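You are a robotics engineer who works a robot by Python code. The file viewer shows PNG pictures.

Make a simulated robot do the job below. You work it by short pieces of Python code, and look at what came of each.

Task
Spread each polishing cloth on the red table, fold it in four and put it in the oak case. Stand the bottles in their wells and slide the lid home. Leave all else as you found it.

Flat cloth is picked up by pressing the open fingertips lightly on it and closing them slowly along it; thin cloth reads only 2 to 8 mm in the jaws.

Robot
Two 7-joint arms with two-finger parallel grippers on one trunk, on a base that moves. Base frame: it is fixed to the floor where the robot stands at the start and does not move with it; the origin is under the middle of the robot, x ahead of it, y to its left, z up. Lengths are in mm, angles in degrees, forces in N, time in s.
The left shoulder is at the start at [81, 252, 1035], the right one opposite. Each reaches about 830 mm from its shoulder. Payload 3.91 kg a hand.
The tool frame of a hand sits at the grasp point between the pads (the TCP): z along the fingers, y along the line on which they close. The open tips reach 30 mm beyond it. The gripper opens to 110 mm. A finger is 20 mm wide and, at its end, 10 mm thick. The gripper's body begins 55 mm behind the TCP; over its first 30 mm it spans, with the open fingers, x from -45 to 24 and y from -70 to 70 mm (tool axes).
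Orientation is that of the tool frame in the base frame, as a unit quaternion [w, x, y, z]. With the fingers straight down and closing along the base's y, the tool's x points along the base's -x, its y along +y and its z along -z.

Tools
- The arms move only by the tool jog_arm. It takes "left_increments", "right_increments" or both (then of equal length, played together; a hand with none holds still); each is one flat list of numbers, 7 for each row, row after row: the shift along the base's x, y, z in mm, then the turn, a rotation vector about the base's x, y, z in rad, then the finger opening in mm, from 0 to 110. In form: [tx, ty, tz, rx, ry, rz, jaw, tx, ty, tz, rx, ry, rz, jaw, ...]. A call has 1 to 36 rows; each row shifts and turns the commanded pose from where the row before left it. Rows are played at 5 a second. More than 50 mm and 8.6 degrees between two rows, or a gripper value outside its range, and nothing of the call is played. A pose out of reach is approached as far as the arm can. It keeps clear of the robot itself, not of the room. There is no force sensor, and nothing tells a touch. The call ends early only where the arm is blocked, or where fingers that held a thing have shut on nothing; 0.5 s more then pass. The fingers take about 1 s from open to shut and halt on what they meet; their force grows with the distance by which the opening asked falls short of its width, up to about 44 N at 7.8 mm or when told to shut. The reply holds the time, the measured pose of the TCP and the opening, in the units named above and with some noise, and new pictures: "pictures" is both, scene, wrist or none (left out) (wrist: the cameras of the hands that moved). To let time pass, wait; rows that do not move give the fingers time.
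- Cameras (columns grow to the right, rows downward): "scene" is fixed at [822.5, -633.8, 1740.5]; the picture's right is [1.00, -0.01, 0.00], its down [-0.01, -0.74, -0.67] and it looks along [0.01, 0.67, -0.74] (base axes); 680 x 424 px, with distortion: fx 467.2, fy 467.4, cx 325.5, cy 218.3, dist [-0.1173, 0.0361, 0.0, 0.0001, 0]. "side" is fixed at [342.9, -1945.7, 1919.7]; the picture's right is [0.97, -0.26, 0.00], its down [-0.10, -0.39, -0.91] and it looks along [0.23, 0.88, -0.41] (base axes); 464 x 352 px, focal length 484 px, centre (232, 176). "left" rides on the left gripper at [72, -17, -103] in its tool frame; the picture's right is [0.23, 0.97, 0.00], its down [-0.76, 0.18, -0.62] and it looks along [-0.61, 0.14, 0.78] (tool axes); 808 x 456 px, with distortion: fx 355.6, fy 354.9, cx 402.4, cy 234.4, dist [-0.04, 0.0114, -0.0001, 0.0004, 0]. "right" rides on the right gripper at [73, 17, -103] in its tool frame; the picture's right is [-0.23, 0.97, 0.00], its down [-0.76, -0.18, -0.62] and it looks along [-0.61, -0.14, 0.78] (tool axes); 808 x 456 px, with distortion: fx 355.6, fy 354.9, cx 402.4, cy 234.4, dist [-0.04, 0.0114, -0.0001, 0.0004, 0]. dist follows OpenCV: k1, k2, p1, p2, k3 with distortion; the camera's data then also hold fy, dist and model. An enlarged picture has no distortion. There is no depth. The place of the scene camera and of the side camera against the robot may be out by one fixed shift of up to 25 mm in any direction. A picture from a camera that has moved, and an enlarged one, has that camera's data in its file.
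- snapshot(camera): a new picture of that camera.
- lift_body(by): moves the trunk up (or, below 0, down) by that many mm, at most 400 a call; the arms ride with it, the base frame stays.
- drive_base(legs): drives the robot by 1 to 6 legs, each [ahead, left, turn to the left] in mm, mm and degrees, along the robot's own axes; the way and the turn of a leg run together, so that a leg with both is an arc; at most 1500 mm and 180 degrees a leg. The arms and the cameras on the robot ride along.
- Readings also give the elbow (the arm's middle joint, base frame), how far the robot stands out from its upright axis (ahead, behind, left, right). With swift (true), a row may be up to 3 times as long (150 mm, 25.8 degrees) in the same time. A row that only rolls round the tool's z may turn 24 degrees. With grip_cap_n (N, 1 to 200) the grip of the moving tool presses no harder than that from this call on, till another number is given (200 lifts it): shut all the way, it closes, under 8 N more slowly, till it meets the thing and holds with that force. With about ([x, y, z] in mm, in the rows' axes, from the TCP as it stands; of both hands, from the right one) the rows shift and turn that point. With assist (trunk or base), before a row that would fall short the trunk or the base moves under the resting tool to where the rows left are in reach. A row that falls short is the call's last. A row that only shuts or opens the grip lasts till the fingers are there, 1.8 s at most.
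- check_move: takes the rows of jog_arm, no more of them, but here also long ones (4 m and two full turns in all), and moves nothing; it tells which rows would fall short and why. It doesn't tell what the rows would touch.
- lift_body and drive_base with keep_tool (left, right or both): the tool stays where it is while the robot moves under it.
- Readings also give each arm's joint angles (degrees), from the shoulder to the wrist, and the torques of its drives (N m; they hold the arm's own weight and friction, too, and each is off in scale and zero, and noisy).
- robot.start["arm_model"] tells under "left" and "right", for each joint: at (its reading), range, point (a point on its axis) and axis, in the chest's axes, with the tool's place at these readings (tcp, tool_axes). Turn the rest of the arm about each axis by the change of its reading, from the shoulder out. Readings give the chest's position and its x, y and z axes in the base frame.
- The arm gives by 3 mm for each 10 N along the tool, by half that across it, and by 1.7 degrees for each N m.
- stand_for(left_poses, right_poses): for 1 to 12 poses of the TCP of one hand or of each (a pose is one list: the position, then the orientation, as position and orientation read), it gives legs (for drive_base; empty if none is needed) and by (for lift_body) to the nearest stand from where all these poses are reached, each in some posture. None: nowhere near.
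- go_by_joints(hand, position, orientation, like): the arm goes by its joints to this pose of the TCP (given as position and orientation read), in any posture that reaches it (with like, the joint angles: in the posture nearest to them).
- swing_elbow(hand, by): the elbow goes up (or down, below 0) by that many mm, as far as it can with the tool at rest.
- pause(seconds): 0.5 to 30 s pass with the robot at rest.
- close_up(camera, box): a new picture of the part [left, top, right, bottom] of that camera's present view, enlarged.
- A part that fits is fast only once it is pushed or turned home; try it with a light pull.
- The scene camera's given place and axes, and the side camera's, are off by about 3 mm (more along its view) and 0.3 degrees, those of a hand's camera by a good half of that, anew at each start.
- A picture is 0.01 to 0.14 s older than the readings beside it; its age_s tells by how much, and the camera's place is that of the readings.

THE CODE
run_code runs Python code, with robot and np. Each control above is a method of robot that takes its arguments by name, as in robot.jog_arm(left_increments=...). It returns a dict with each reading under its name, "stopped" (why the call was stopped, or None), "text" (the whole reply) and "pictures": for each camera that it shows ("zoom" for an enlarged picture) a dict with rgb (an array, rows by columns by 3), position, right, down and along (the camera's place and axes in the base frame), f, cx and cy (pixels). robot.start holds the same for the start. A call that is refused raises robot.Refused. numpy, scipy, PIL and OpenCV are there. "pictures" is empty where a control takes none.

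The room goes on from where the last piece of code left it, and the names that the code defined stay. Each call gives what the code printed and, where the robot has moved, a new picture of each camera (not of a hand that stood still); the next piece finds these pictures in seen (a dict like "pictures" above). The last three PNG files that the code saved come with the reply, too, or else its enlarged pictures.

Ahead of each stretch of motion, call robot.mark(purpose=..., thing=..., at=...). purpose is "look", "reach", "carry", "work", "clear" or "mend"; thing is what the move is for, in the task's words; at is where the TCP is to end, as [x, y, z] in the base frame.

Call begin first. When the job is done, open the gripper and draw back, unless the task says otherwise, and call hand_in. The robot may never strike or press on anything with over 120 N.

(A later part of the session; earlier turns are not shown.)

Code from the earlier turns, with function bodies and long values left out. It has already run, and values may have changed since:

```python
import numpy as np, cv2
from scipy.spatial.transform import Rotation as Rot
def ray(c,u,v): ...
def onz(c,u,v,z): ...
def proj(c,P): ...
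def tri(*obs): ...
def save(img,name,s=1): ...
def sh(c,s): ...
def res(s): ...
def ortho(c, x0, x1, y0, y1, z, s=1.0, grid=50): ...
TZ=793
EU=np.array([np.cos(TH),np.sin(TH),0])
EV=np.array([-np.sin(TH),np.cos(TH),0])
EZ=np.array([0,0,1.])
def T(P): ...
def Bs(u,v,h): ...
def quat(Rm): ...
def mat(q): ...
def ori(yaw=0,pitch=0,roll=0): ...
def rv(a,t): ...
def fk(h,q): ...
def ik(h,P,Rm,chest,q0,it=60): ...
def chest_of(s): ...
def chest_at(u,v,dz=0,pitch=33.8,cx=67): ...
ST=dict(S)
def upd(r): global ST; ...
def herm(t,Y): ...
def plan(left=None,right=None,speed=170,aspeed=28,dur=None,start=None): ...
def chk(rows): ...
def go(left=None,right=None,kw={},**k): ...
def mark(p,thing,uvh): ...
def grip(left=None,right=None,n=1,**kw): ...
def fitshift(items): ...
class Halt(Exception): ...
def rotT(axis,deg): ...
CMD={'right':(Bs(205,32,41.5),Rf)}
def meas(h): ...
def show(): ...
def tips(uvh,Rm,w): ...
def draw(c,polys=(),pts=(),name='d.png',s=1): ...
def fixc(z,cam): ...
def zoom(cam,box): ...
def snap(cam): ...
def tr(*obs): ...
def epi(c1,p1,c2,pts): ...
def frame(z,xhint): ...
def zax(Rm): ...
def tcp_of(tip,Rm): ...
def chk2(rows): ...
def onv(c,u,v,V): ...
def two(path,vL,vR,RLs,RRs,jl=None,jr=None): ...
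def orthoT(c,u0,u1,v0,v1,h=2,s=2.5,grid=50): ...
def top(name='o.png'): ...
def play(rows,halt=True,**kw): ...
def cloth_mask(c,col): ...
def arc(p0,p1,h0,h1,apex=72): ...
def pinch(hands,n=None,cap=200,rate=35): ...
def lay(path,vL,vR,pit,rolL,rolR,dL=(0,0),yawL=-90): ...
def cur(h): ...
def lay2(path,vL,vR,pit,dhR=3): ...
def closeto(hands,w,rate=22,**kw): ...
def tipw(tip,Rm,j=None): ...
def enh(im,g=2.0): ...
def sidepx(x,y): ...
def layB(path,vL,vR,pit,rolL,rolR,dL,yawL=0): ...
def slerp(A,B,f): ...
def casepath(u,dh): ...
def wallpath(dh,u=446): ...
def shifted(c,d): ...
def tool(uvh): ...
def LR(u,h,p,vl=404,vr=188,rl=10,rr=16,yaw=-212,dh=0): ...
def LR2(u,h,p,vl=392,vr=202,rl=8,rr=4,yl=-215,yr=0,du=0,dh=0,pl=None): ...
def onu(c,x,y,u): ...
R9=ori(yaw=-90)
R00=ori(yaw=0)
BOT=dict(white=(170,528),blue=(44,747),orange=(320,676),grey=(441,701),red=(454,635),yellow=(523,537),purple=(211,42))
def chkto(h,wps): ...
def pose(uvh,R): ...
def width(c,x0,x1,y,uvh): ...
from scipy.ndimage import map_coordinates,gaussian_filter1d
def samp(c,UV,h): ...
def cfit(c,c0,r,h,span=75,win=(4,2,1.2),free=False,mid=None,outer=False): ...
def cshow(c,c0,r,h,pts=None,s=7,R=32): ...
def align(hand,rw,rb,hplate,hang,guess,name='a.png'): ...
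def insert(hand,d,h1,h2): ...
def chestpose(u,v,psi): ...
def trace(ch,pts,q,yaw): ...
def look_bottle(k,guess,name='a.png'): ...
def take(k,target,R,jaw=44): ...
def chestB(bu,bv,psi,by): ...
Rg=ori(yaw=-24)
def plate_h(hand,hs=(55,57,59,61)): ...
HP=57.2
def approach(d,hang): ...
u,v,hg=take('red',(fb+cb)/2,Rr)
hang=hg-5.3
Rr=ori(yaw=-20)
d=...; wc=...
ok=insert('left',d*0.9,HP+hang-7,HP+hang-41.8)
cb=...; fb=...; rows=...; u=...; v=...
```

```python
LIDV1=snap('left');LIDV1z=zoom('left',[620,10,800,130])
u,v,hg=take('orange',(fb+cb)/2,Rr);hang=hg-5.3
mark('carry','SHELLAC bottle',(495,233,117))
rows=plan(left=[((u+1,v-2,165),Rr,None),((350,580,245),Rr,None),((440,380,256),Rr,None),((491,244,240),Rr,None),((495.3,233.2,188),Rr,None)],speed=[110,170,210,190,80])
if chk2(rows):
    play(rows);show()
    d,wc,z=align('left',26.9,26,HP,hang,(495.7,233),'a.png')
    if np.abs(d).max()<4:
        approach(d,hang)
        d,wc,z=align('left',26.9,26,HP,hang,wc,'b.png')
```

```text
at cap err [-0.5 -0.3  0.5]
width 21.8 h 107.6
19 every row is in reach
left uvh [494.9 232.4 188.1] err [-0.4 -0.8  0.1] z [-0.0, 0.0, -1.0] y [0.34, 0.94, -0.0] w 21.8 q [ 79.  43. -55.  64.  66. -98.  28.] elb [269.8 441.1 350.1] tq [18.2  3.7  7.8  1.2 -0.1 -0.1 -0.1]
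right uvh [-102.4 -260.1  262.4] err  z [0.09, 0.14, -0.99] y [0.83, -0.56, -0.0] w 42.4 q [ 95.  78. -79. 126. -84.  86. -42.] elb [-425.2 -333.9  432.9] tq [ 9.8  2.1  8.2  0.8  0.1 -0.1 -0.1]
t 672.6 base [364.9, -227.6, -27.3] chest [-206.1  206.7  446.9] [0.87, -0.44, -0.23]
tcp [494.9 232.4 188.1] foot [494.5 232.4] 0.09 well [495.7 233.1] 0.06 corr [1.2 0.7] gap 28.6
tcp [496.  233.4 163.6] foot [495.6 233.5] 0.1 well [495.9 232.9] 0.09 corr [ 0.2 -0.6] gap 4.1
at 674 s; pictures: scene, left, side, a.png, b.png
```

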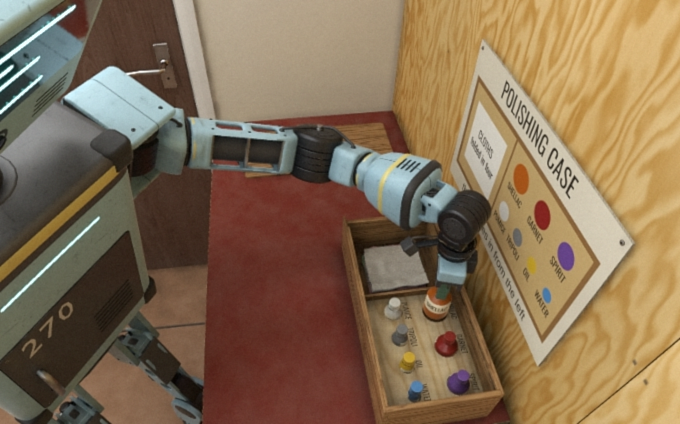

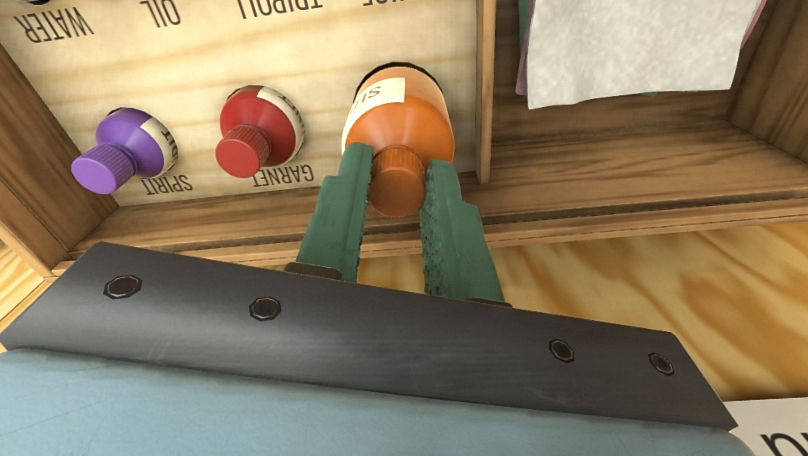

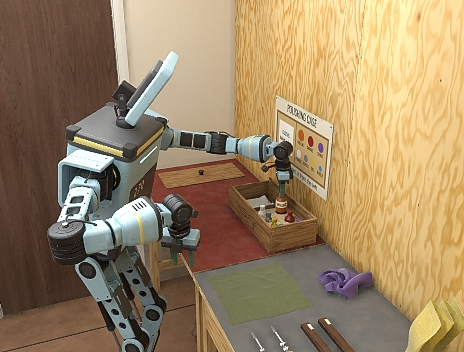

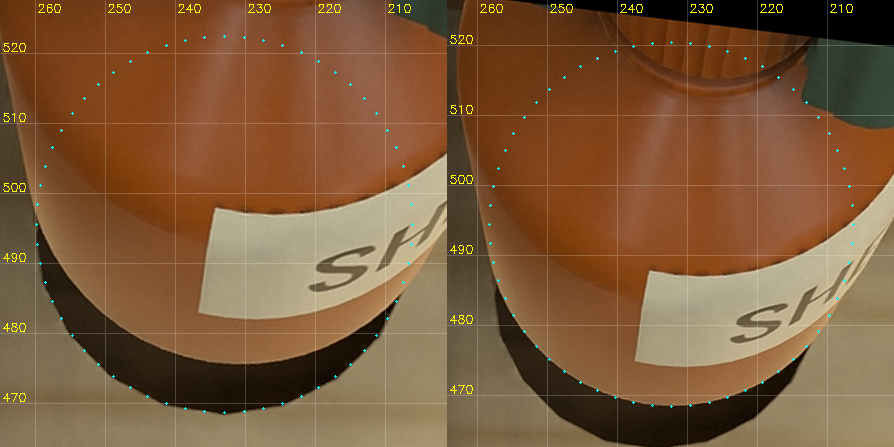

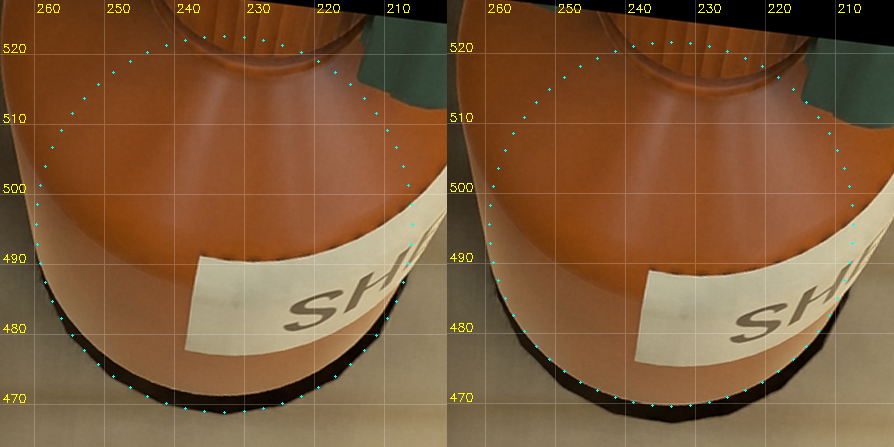

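```python
ok=insert('left',d*0.8,HP+hang-7,HP+hang-41.8)
if ok:
    zin=zoom('left',[280,20,520,230]);save(zin['rgb'],'b.png')
    pc=T(cur('left')[0]);mark('clear','SHELLAC bottle',(pc[0],pc[1],180))
    grip(left=35)
    mark('reach','lid',(319,861,45))
    rows=plan(left=[((pc[0],pc[1],175),Rr,37),((465,310,212),ori(yaw=-14),44),((405,450,225),R00,50)],speed=[90,160,170],aspeed=35)
    if chk2(rows):
        play(rows);show();G1=snap('left')
```

```text
entry err [ 0.3 -0.1  0.4]
seat err [-0.  -0.4  0.4]
11 every row is in reach
left uvh [403.7 449.6 225.9] err [-1.3 -0.4  0.9] z [0.0, -0.0, -1.0] y [0.0, 1.0, -0.0] w 49.9 q [ 59.  86. -48. 101.  87. -88.  47.] elb [172.9 654.4 426.1] tq [ 8.5  9.8  9.4 -1.2 -0.  -0.2 -0.1]
right uvh [-102.6 -260.1  262.2] err  z [0.1, 0.14, -0.99] y [0.83, -0.56, -0.0] w 42.4 q [ 95.  78. -79. 126. -84.  86. -42.] elb [-425.1 -333.8  431.8] tq [10.2  1.2  8.1  1.1  0.   0.  -0.1]
t 679.3 base [364.9, -227.6, -27.3] chest [-205.9  206.6  446. ] [0.87, -0.44, -0.24]
at 679 s; pictures: scene, left, side, b.png
```

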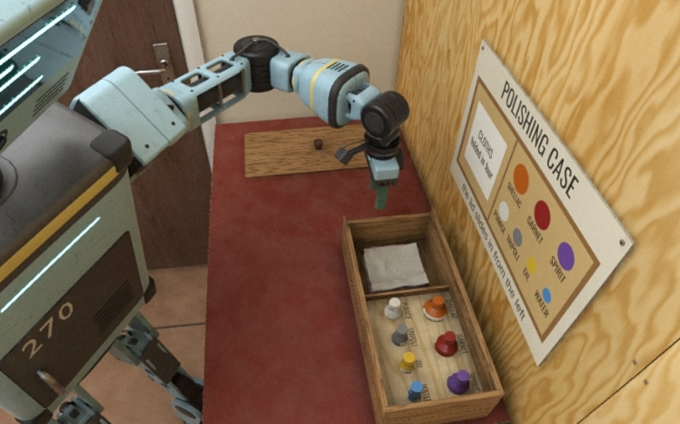

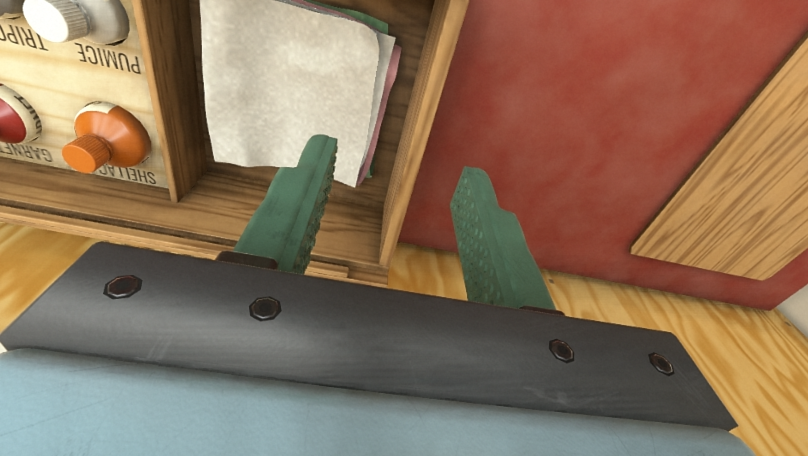

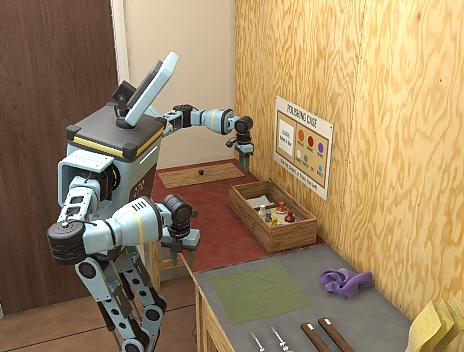

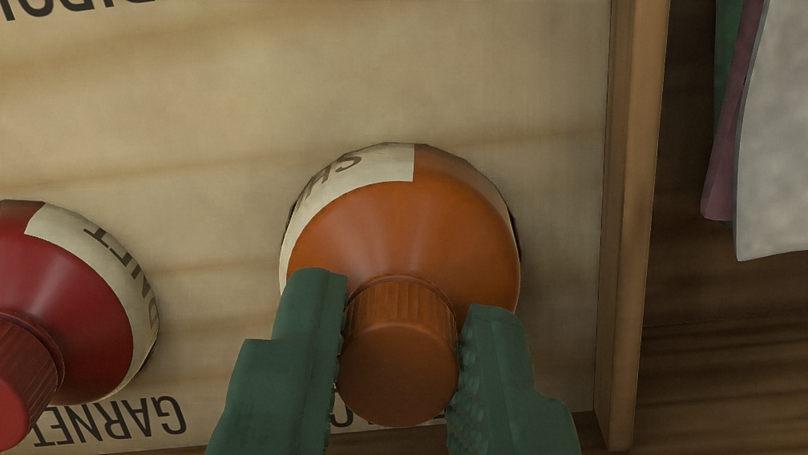

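```python
g1=zoom('left',[295,225,430,301]);save(g1['rgb'],'a.png')
g2=zoom('scene',[335,205,375,245]);g3=zoom('scene',[412,198,452,238])
save(np.hstack([g2['rgb'][:,110:570],g3['rgb'][:,110:570]]),'b.png',1.3)
g4=zoom('side',[222,176,246,196]);g5=zoom('side',[258,170,282,190])
save(np.hstack([g4['rgb'],g5['rgb']]),'c.png',1.3)
```

```text
at 679 s; pictures: a.png, b.png, c.png
```

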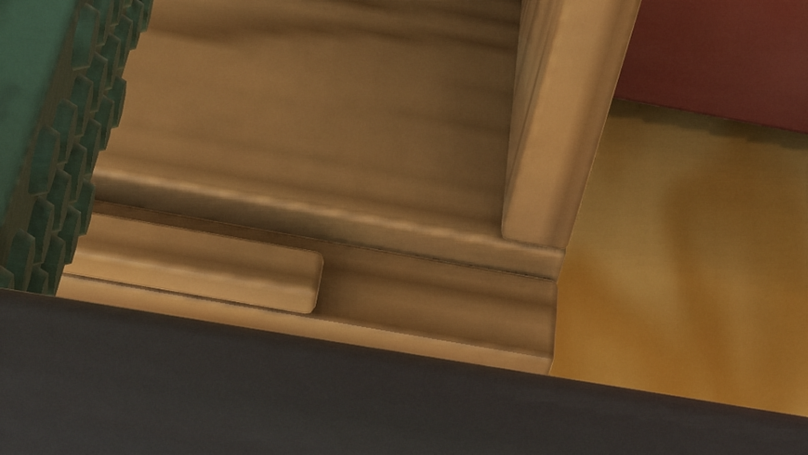

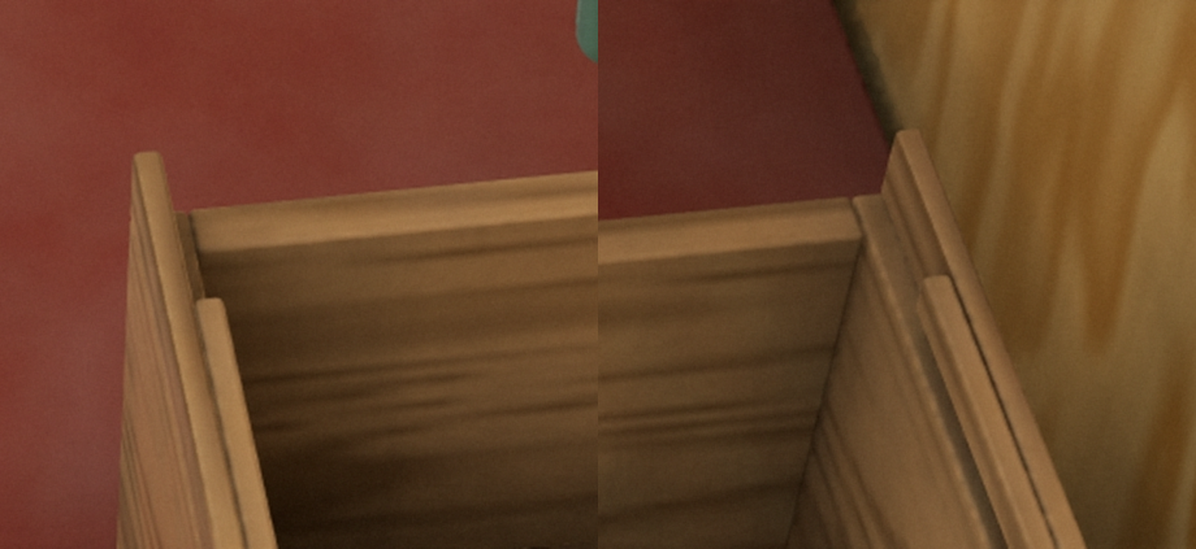

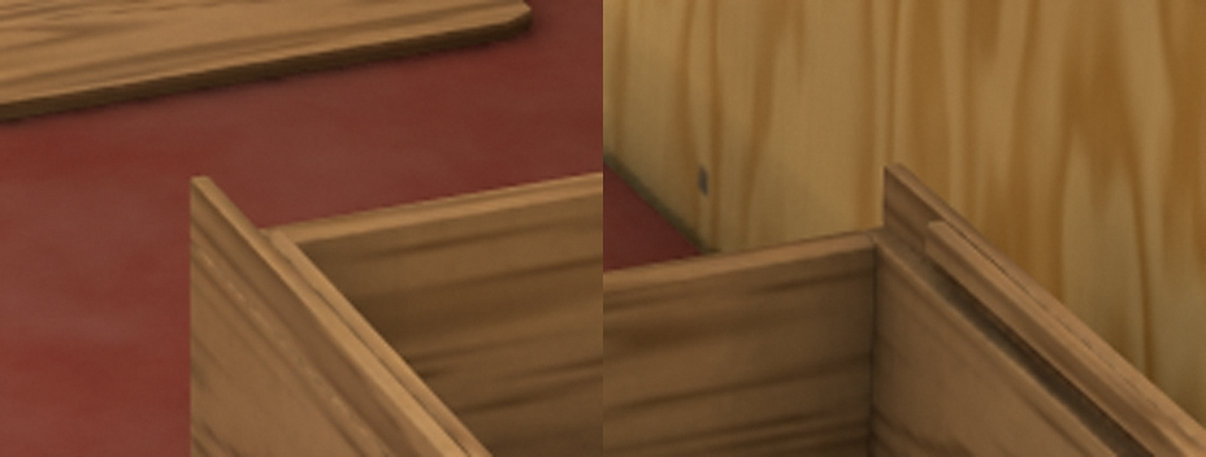

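```python
G2=lambda x,y:(g2,x/1.3+110,y/1.3);G3=lambda x,y:(g3,(x-598)/1.3+110,y/1.3);G4=lambda x,y:(g4,x/1.3,y/1.3);G5=lambda x,y:(g5,(x-603)/1.3,y/1.3)
print('front top');tr(G2(147,153),G4(201,178))
print('back top');tr(G3(908,130),G5(894,164))
print('back junction');tr(G3(882,195),G5(884,229))
print('lip top inner');tr(G3(921,279),G5(927,222))
print('lip bot inner');tr(G3(917,305),G5(926,250))
for nm,p,h in [('f outer',G2(134,154),120),('f inner',G2(161,153),120),('b inner',G3(896,131),120),('b outer',G3(920,130),120),('b junction',G3(882,195),103),('b ledge',G3(853,198),103),('f ledge',G2(192,211),103),('f lip a',G2(198,299),120),('f lip b',G2(223,298),120),('b lip a',G3(921,279),120),('b lip b',G3(949,276),120)]:
    print(nm,T(onz(*p,TZ+h)).round(1))
print('left cam')
for nm,p,h in [('junction end',(558,281),108),('junction mid',(330,241),108),('ledge inner',(500,238),108),('ledge inner',(100,180),108),('wall top inner',(553,356),125),('wall top inner',(315,316),125),('lip top inner',(318,290),125),('lip top inner',(80,254),125)]:
    print(nm,T(onz(g1,*p,TZ+h)).round(1))
for nm,p in [('lip bot',(322,252)),('lip top',(318,290)),('ledge',(330,213))]:
    print(nm,[onu(g1,*p,u).round(1) for u in (540,541,542)])
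l1=zoom('scene',[235,115,405,185]);save(orthoT(l1,70,580,730,1000,6,2,grid=50),'a.png')
l2=zoom('side',[150,160,250,195]);save(l2['rgb'],'b.png',2.4)
save(LIDV1z['rgb'],'c.png')
```

```text
front top
[337.8 471.9 120.3] [0.7, 0.7]
back top
[552.9 472.1 119.9] [0.4, 0.4]
back junction
[551.3 472.8 102.8] [0.5, 0.5]
lip top inner
[544.7 437.2 120.8] [0.5, 0.5]
lip bot inner
[545.5 438.3 112.9] [0.7, 0.7]
f outer [336.2 471.8 120. ]
f inner [340.7 471.4 120. ]
b inner [551.1 471.8 120. ]
b outer [555.3 471.5 120. ]
b junction [551.7 472.3 103. ]
b ledge [546.5 472.3 103. ]
f ledge [346.9 472.6 103. ]
f lip a [341.7 438.2 120. ]
f lip b [345.8 437.9 120. ]
b lip a [545.5 437.6 120. ]
b lip b [550.4 437.7 120. ]
left cam
junction end [548.7 471.6 108. ]
junction mid [548.2 437.9 108. ]
ledge inner [542.  461.7 108. ]
ledge inner [543.7 404.7 108. ]
wall top inner [546.5 471.  125. ]
wall top inner [546.2 437.6 125. ]
lip top inner [541.1 437.3 125. ]
lip top inner [541.5 405.3 125. ]
lip bot [array([540. , 437. , 118.7]), array([541. , 437. , 117.7]), array([542. , 437. , 116.7])]
lip top [array([540. , 437.3, 126. ]), array([541. , 437.3, 125.1]), array([542. , 437.3, 124.1])]
ledge [array([540. , 437.1, 110.8]), array([541. , 437.2, 109.8]), array([542. , 437.2, 108.7])]
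at 679 s; pictures: a.png, b.png, c.png
```

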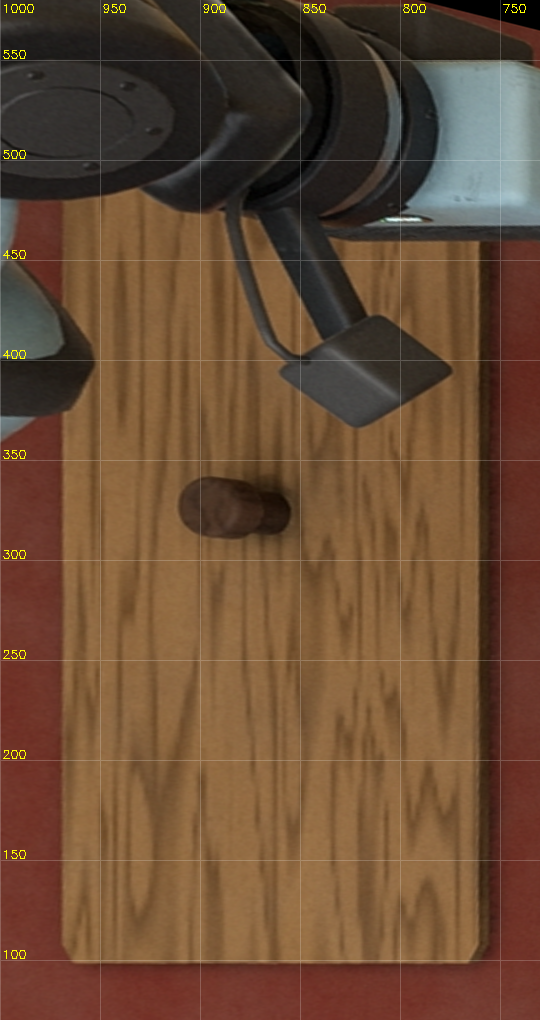

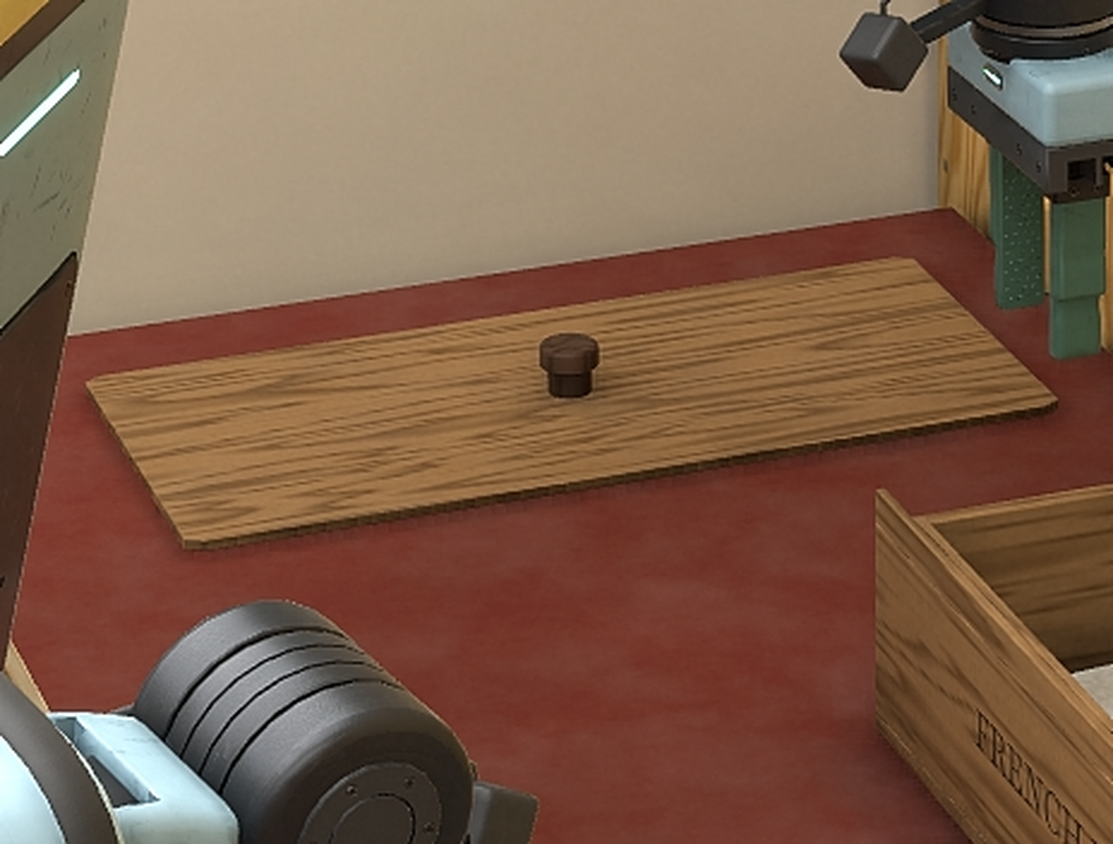

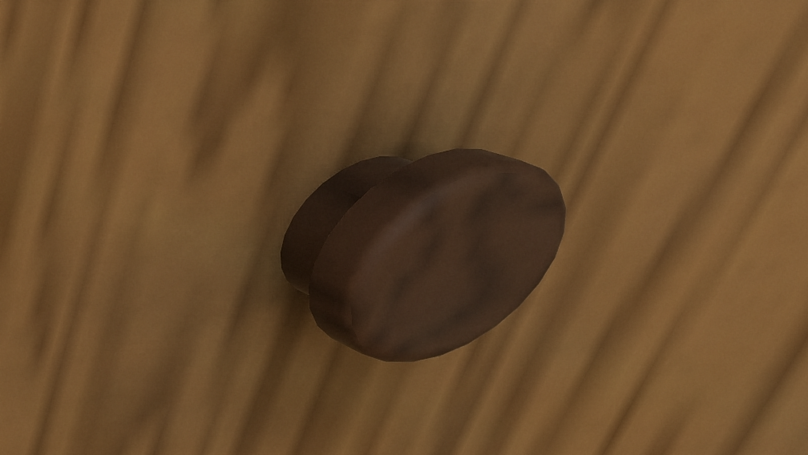

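```python
for p in [(186,540),(203,541),(87,381),(98,374),(1057,400),(1040,407),(915,259),(895,257)]:
    print(p,T(onz(l2,p[0]/2.4,p[1]/2.4,TZ+6.5)).round(1))
print('knob top');tr((l2,569/2.4,344/2.4),(LIDV1z,455,262))
e1=zoom('scene',[365,395,405,424]);e2=zoom('scene',[475,375,515,410])
save(np.hstack([e1['rgb'],e2['rgb']]),'a.png',1)
cz=zoom('scene',[325,205,515,424]);save(orthoT(cz,320,570,10,490,120,2,grid=50),'b.png')
print(chkto('left',[((330,800,150),ori(yaw=-60)),((319,863,100),R9),((319,863,46),R9),((316,830,90),ori(yaw=-82)),((310,770,140),ori(yaw=-55)),((335,745,150),ori(yaw=-25)),((442,715,150),R00),((444,500,149),R00),((445,246,149),R00)]))
```

```text
(186, 540) [100.3 769.9   6.5]
(203, 541) [107.5 765.9   6.5]
(87, 381) [101.7 970.    6.5]
(98, 374) [109.  976.6   6.5]
(1057, 400) [547.1 766.7   6.5]
(1040, 407) [535.9 762.    6.5]
(915, 259) [549.5 964.3   6.5]
(895, 257) [540.7 970.8   6.5]
knob top
[324.  872.7  29.9] [1.9, 1.9]
every row is in reach
at 679 s; pictures: scene, side, a.png, b.png
```

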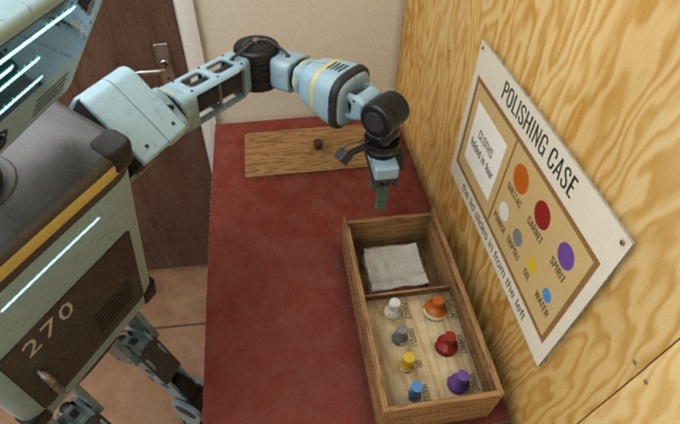

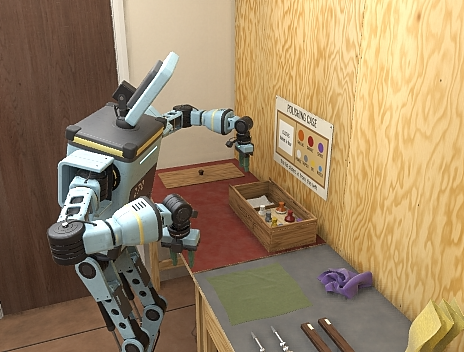

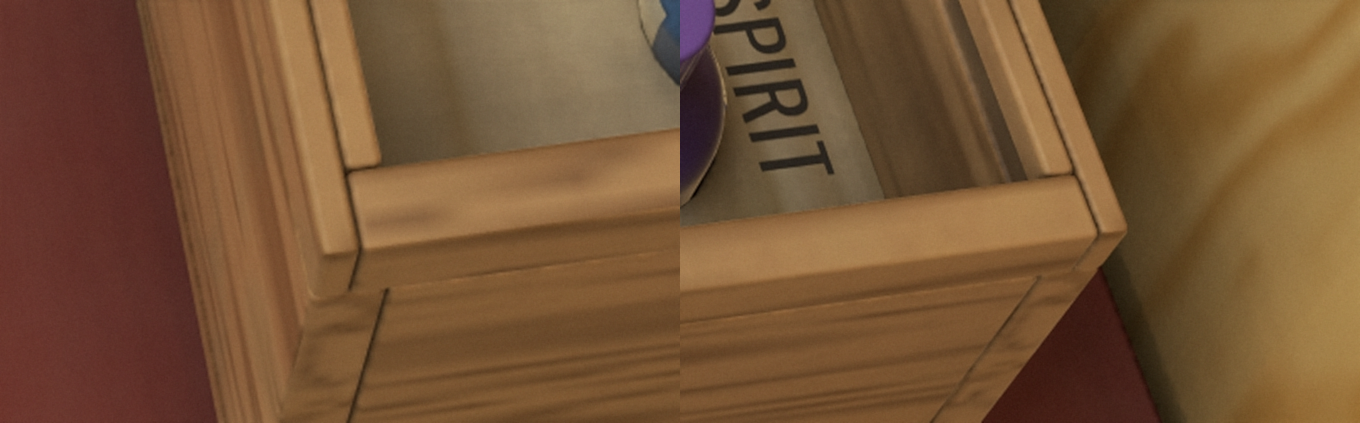

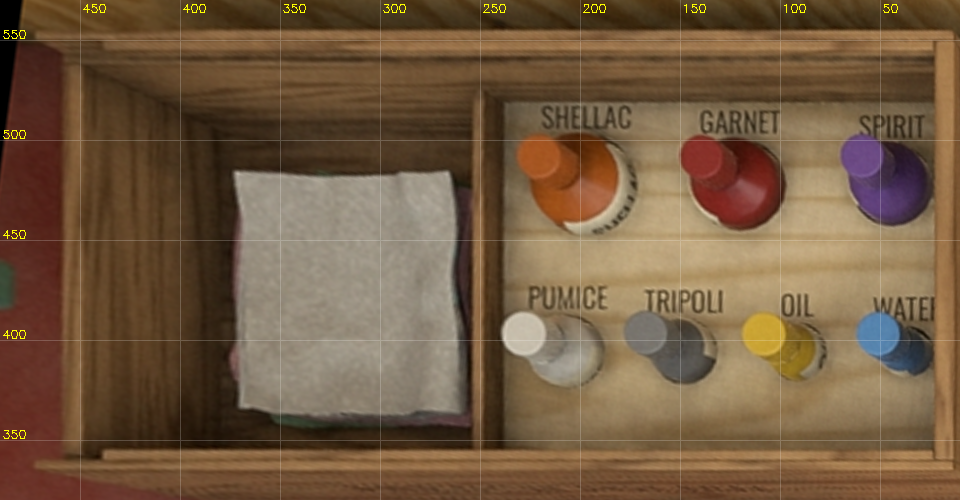

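```python
for nm,c,p in [('f seam',e1,(347,170)),('f corner',e1,(325,255)),('b seam',e2,(393,173)),('b corner',e2,(446,229))]:
    print(nm,T(onz(c,*p,TZ+120)).round(1))
CASE0=dict(e1=e1,e2=e2,g2=g2,g3=g3)
mark('reach','lid',(319,863,46))
rows=plan(left=[((365,640,200),ori(yaw=-35),54),((326,825,145),ori(yaw=-80),58),((319,863,95),R9,60)],speed=[200,190,90],aspeed=38)
if chk2(rows):
    play(rows);show()
    zk=zoom('left',[300,30,520,190])
    k=cfit(zk,(319,864),14.5,39,span=179,win=(6,3,1.5),free=True);print(k[:3])
    save(np.hstack([cshow(zk,k[0],k[1],39),cshow(zk,k[0],11,11.8)]),'a.png');save(zk['rgb'],'b.png')
    LIDV2=snap('left')
```

```text
f seam [340.7  22.5 120. ]
f corner [335.7  12.7 120. ]
b seam [549.8  22.3 120. ]
b corner [554.7  12.9 120. ]
17 every row is in reach
left uvh [319.2 862.8  96.3] err [ 0.2 -0.2  1.3] z [-0.0, 0.0, -1.0] y [1.0, 0.0, -0.0] w 58.8 q [  74.   99. -117.   49.  138.  -55. -124.] elb [110.7 698.2 444.1] tq [-1.3 11.1  4.5 -5.6 -0.1 -0.1 -0. ]
right uvh [-102.3 -260.1  262.3] err  z [0.1, 0.14, -0.99] y [0.83, -0.56, -0.0] w 42.4 q [ 95.  78. -79. 126. -84.  86. -42.] elb [-425.1 -333.8  431.8] tq [ 9.9  1.6  8.2  1.   0.1 -0.  -0.1]
t 683.0 base [364.9, -227.6, -27.3] chest [-205.6  206.6  446. ] [0.87, -0.44, -0.24]
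(array([319.1, 863.9]), np.float64(14.989785044990928), np.float64(0.07569368218074857))
at 683 s; pictures: scene, left, side, a.png, b.png
```

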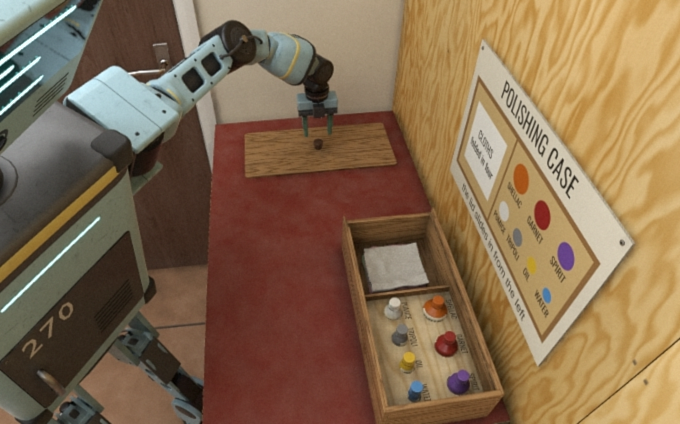

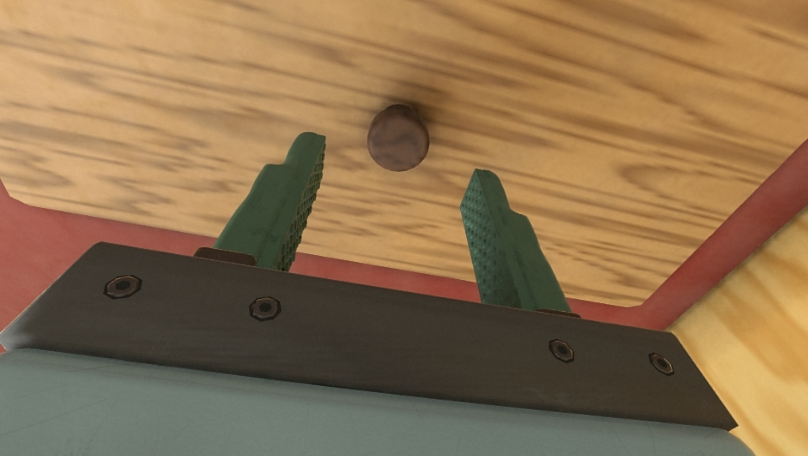

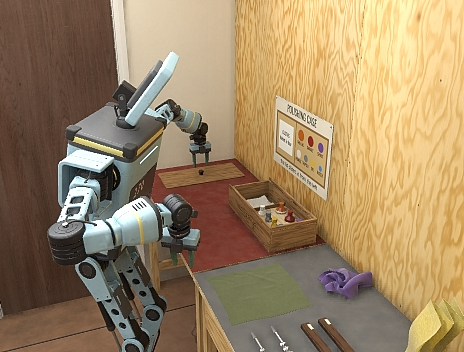

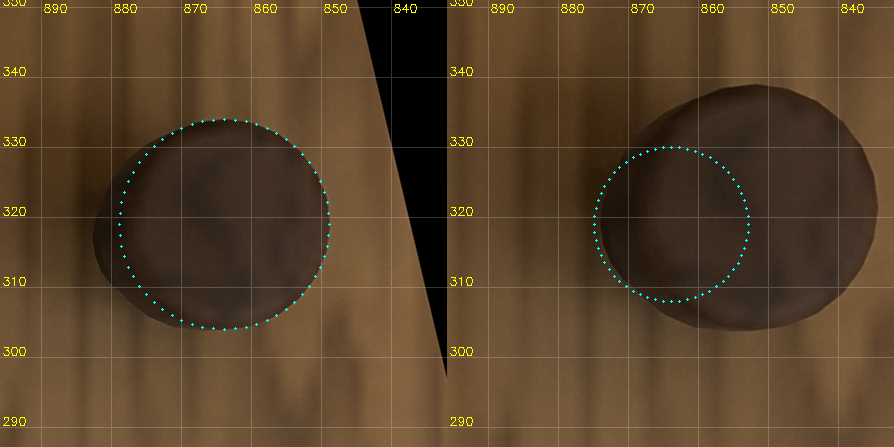

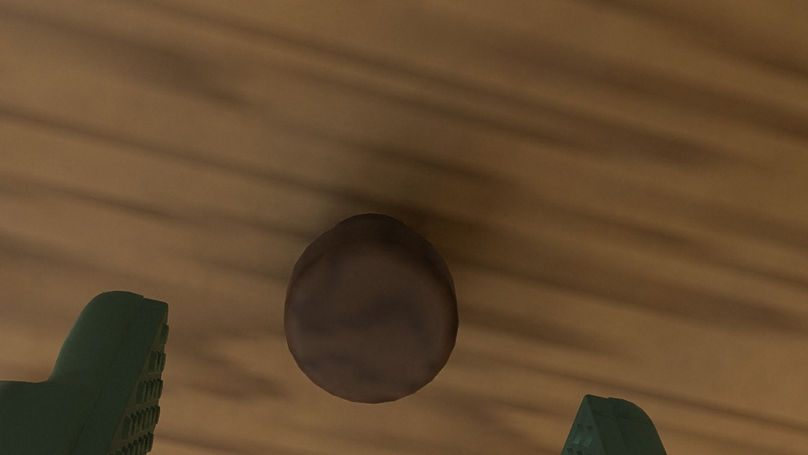

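```python
la=zoom('scene',[238,125,298,183]);lb=zoom('scene',[345,116,405,174])
save(np.hstack([orthoT(la,85,145,745,985,6.5,4,grid=10),]),'a.png');save(orthoT(lb,500,560,745,985,6.5,4,grid=10),'b.png')
def edge_pts(c,axis,ts,c0,h,w=4):
    """edge running along 'u' or 'v' near c0: returns points"""
    rs=np.arange(c0-w-0.8,c0+w+0.8,0.05);out=[]
    for t in ts:
        tt=t+np.linspace(-2,2,9)
        UV=np.stack(np.broadcast_arrays(tt[:,None],rs[None,:]) if axis=='u' else np.broadcast_arrays(rs[None,:],tt[:,None]),-1)
        S,ok=samp(c,UV,h)
        if not ok.all():continue
        G=np.linalg.norm(gaussian_filter1d(np.log(S.mean(0)+12),5,axis=0,order=1),axis=-1);G[:16]=0;G[-16:]=0
        out.append((t,rs[G.argmax()]))
    return np.array(out)
print(edge_pts(LIDV2,'u',[115,140,170,200,300,330,380,500,525],760,11.8).round(2).T)
print(edge_pts(LIDV2,'v',[780,800,820,840],544,11.8).round(2).T)
lc=zoom('side',[158,165,190,189]);ld=zoom('side',[216,160,248,184]);save(np.hstack([lc['rgb'],ld['rgb']]),'c.png',1.4)
```

```text
[[115.  140.  170.  200.  300.  330.  380.  500.  525. ]
 [756.8 756.6 756.9 757.  757.1 757.2 757.5 757.4 757.2]]
[[780.  800.  820.  840. ]
 [545.  545.4 545.6 546.1]]
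at 683 s; pictures: a.png, b.png, c.png
```

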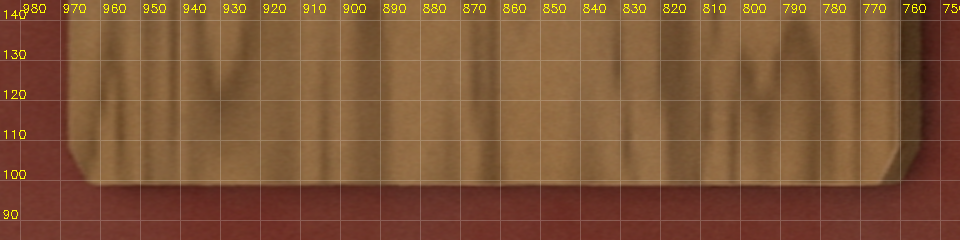

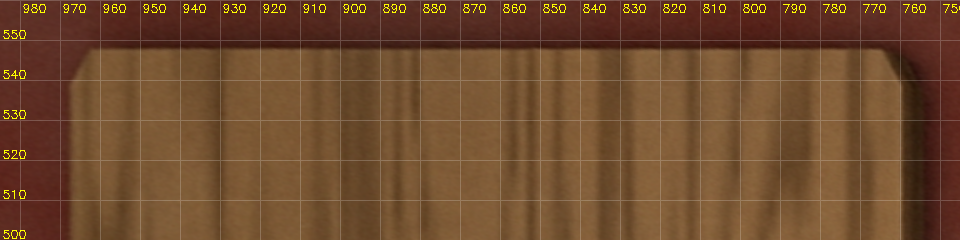

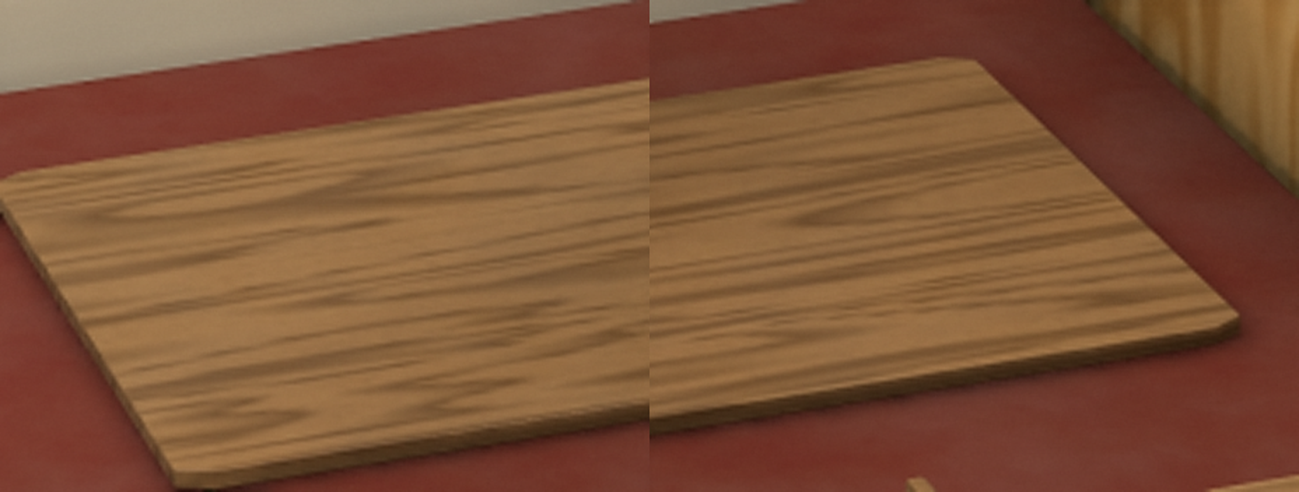

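```python
pc=T(cur('left')[0]);pm=T(meas('left')[0]);u,v=pc[:2]+np.array([319.1,863.7])-pm[:2]
play(plan(left=[((u,v,64),R9,54),((u,v,45.5),R9,48)],speed=[60,35]))
e=T(meas('left')[0])-np.array([u,v,45.5]);print(e.round(1))
grip(left=0,grip_cap_n=200);show();hk=T(meas('left')[0])[2]
zk=zoom('left',[300,80,520,240]);save(zk['rgb'],'b.png')
if 26<ST['left_gripper_width']<32:
    mark('carry','lid',(442,715,155))
    play(plan(left=[((u-1,v-2,62),R9,None),((u-3,v-14,85),R9,None)],speed=[35,60]));show()
    l2=zoom('side',[150,150,250,195]);save(l2['rgb'],'a.png',2.4)
```

```text
[-0.7 -0.7  0.1]
left uvh [318.3 863.2  45.9] err [-0.6 -0.7  0.4] z [0.0, 0.0, -1.0] y [1.0, -0.0, 0.0] w 29.1 q [  69.   89. -134.   40.  165.  -50. -136.] elb [145.2 674.7 408.9] tq [ 0.4 12.7  2.3 -6.4 -0.1 -0.2 -0.1]
right uvh [-102.3 -260.1  262.2] err  z [0.09, 0.14, -0.99] y [0.83, -0.56, -0.0] w 42.4 q [ 95.  78. -79. 126. -84.  86. -42.] elb [-425.1 -333.8  431.8] tq [ 9.8  1.5  8.3  1.1  0.1 -0.1 -0.1]
t 685.2 base [364.9, -227.6, -27.3] chest [-205.7  206.6  446.1] [0.87, -0.44, -0.24]
left uvh [315.  848.7  85.4] err [-0.9 -1.2  0.4] z [-0.0, 0.0, -1.0] y [1.0, 0.0, -0.0] w 28.9 q [  73.  101. -116.   54.  135.  -52. -120.] elb [105.  700.9 448. ] tq [-1.1 11.8  5.  -6.5  0.  -0.2 -0.1]
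right uvh [-101.7 -259.6  262.3] err  z [0.09, 0.14, -0.99] y [0.83, -0.56, 0.0] w 42.4 q [ 95.  78. -79. 126. -84.  86. -42.] elb [-425.1 -333.8  431.8] tq [ 9.8  1.7  8.3  1.   0.  -0.1 -0.1]
t 686.7 base [364.9, -227.6, -27.3] chest [-205.3  206.7  446.3] [0.87, -0.44, -0.24]
at 687 s; pictures: scene, left, side, b.png, a.png
```

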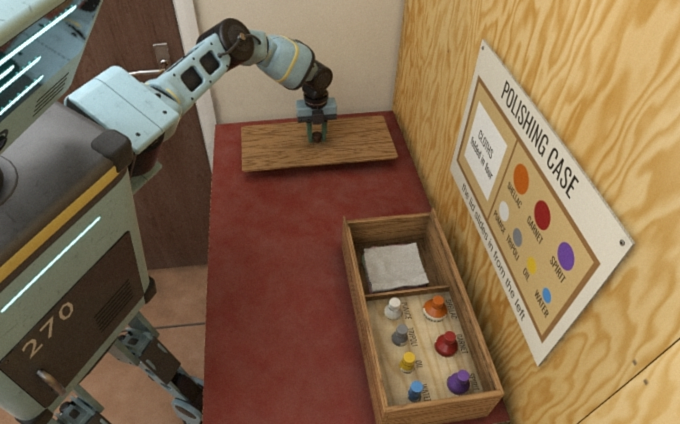

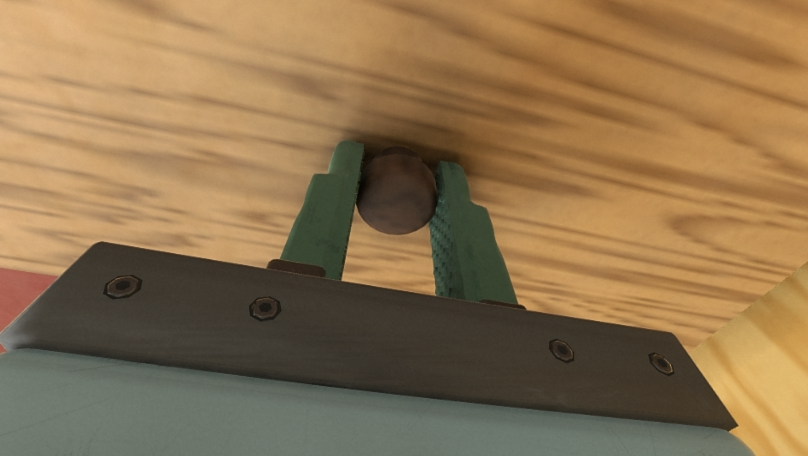

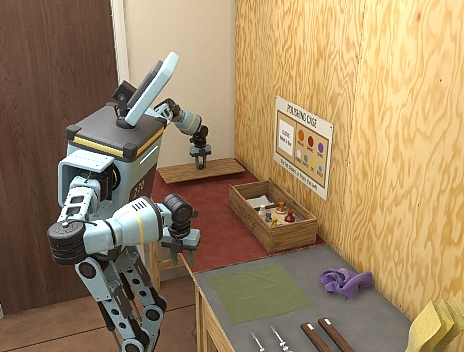

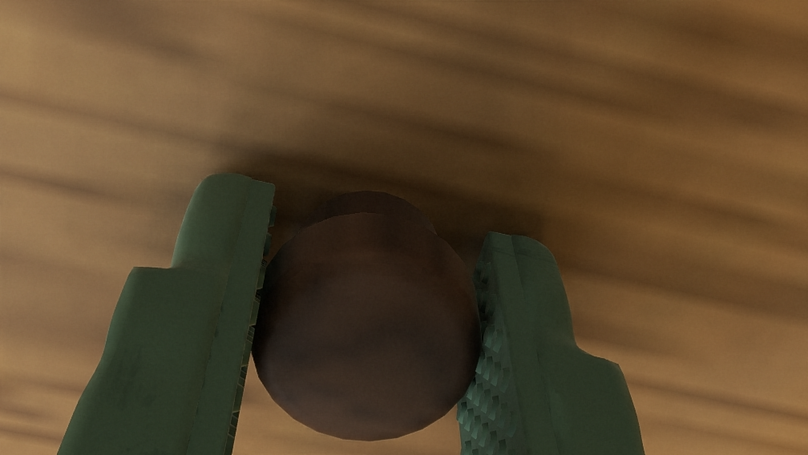

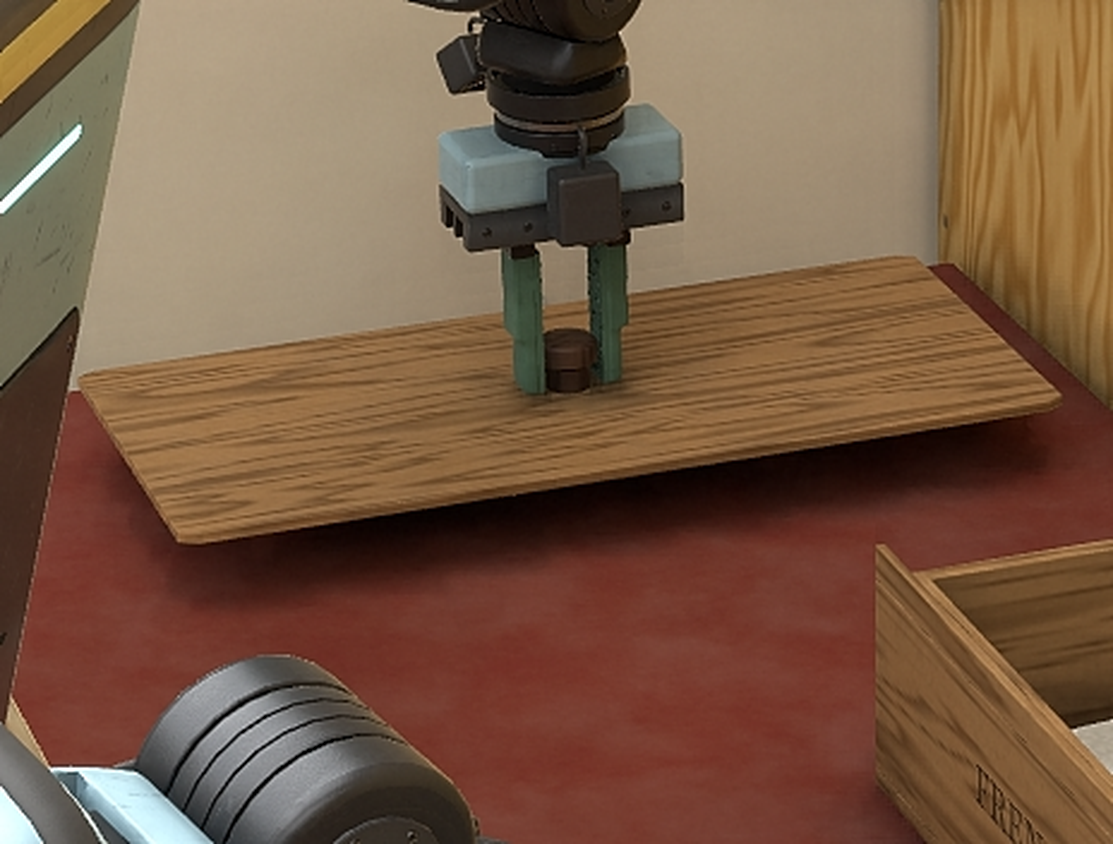

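```python
wp=[((310,805,125),ori(yaw=-78),None),((305,768,160),ori(yaw=-55),None),((325,748,172),ori(yaw=-27),None),((395,730,168),ori(yaw=-6),None),((441.7,712,156),R00,None)]
rows=plan(left=wp,speed=[90,100,100,110,70],aspeed=24)
p,Rm=cur('left');R_0=Rm.copy();ext=[]
cor=np.array([[a*224.5,b*104,-46] for a in(-1,1) for b in(-1,1)])@np.array([EU,EV,EZ])
for x in rows['left']:
    p=p+x[:3];Rm=Rot.from_rotvec(x[3:6]).as_matrix()@Rm
    C=np.array([T(p+Rm@R_0.T@c) for c in cor])+[4.3,0,0];ext.append([C[:,0].min(),C[:,0].max(),C[:,1].min(),C[:,1].max(),C[:,2].min()])
ext=np.array(ext);print(ext[::2].round(0))
if ext[:,1].max()<580 and ext[:,3].max()<1020 and ext[:,2].min()>482 and chk2(rows):
    mark('carry','lid',wp[-1][0]);play(rows);show()
    m1=zoom('scene',[335,195,375,235]);m2=zoom('scene',[405,188,445,228])
    save(np.hstack([m1['rgb'][:,60:620],m2['rgb'][:,60:620]]),'a.png',1.2)
    m3=zoom('side',[200,145,290,205]);save(m3['rgb'],'b.png',2.4)
```

```text
[[ 92. 547. 733. 953.  45.]
 [ 76. 554. 670. 952.  74.]
 [ 66. 558. 622. 961.  92.]
 [ 63. 557. 580. 973. 107.]
 [ 68. 551. 547. 985. 116.]
 [ 83. 543. 524. 993. 121.]
 [109. 534. 509. 997. 125.]
 [143. 522. 499. 994. 126.]
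 [205. 519. 495. 982. 125.]
 [269. 525. 496. 965. 122.]
 [316. 540. 491. 947. 116.]
 [342. 550. 488. 936. 110.]]
23 every row is in reach
left uvh [440.1 711.3 155.7] err [-1.6 -0.7 -0.3] z [-0.0, -0.0, -1.0] y [0.0, 1.0, -0.0] w 28.9 q [ 50.  93. -62.  60. 106. -70.  -2.] elb [150.  673.4 443.9] tq [ 4.8 18.6  7.9 -3.2  0.1 -0.1 -0.1]
right uvh [-101.9 -259.6  262.3] err  z [0.09, 0.14, -0.99] y [0.83, -0.56, 0.0] w 42.4 q [ 95.  78. -79. 126. -84.  86. -42.] elb [-425.1 -333.8  431.8] tq [ 9.4  1.9  8.1  0.9  0.1 -0.1 -0.1]
t 691.8 base [364.9, -227.6, -27.3] chest [-205.6  206.6  446.4] [0.87, -0.44, -0.24]
at 692 s; pictures: scene, left, side, a.png, b.png
```

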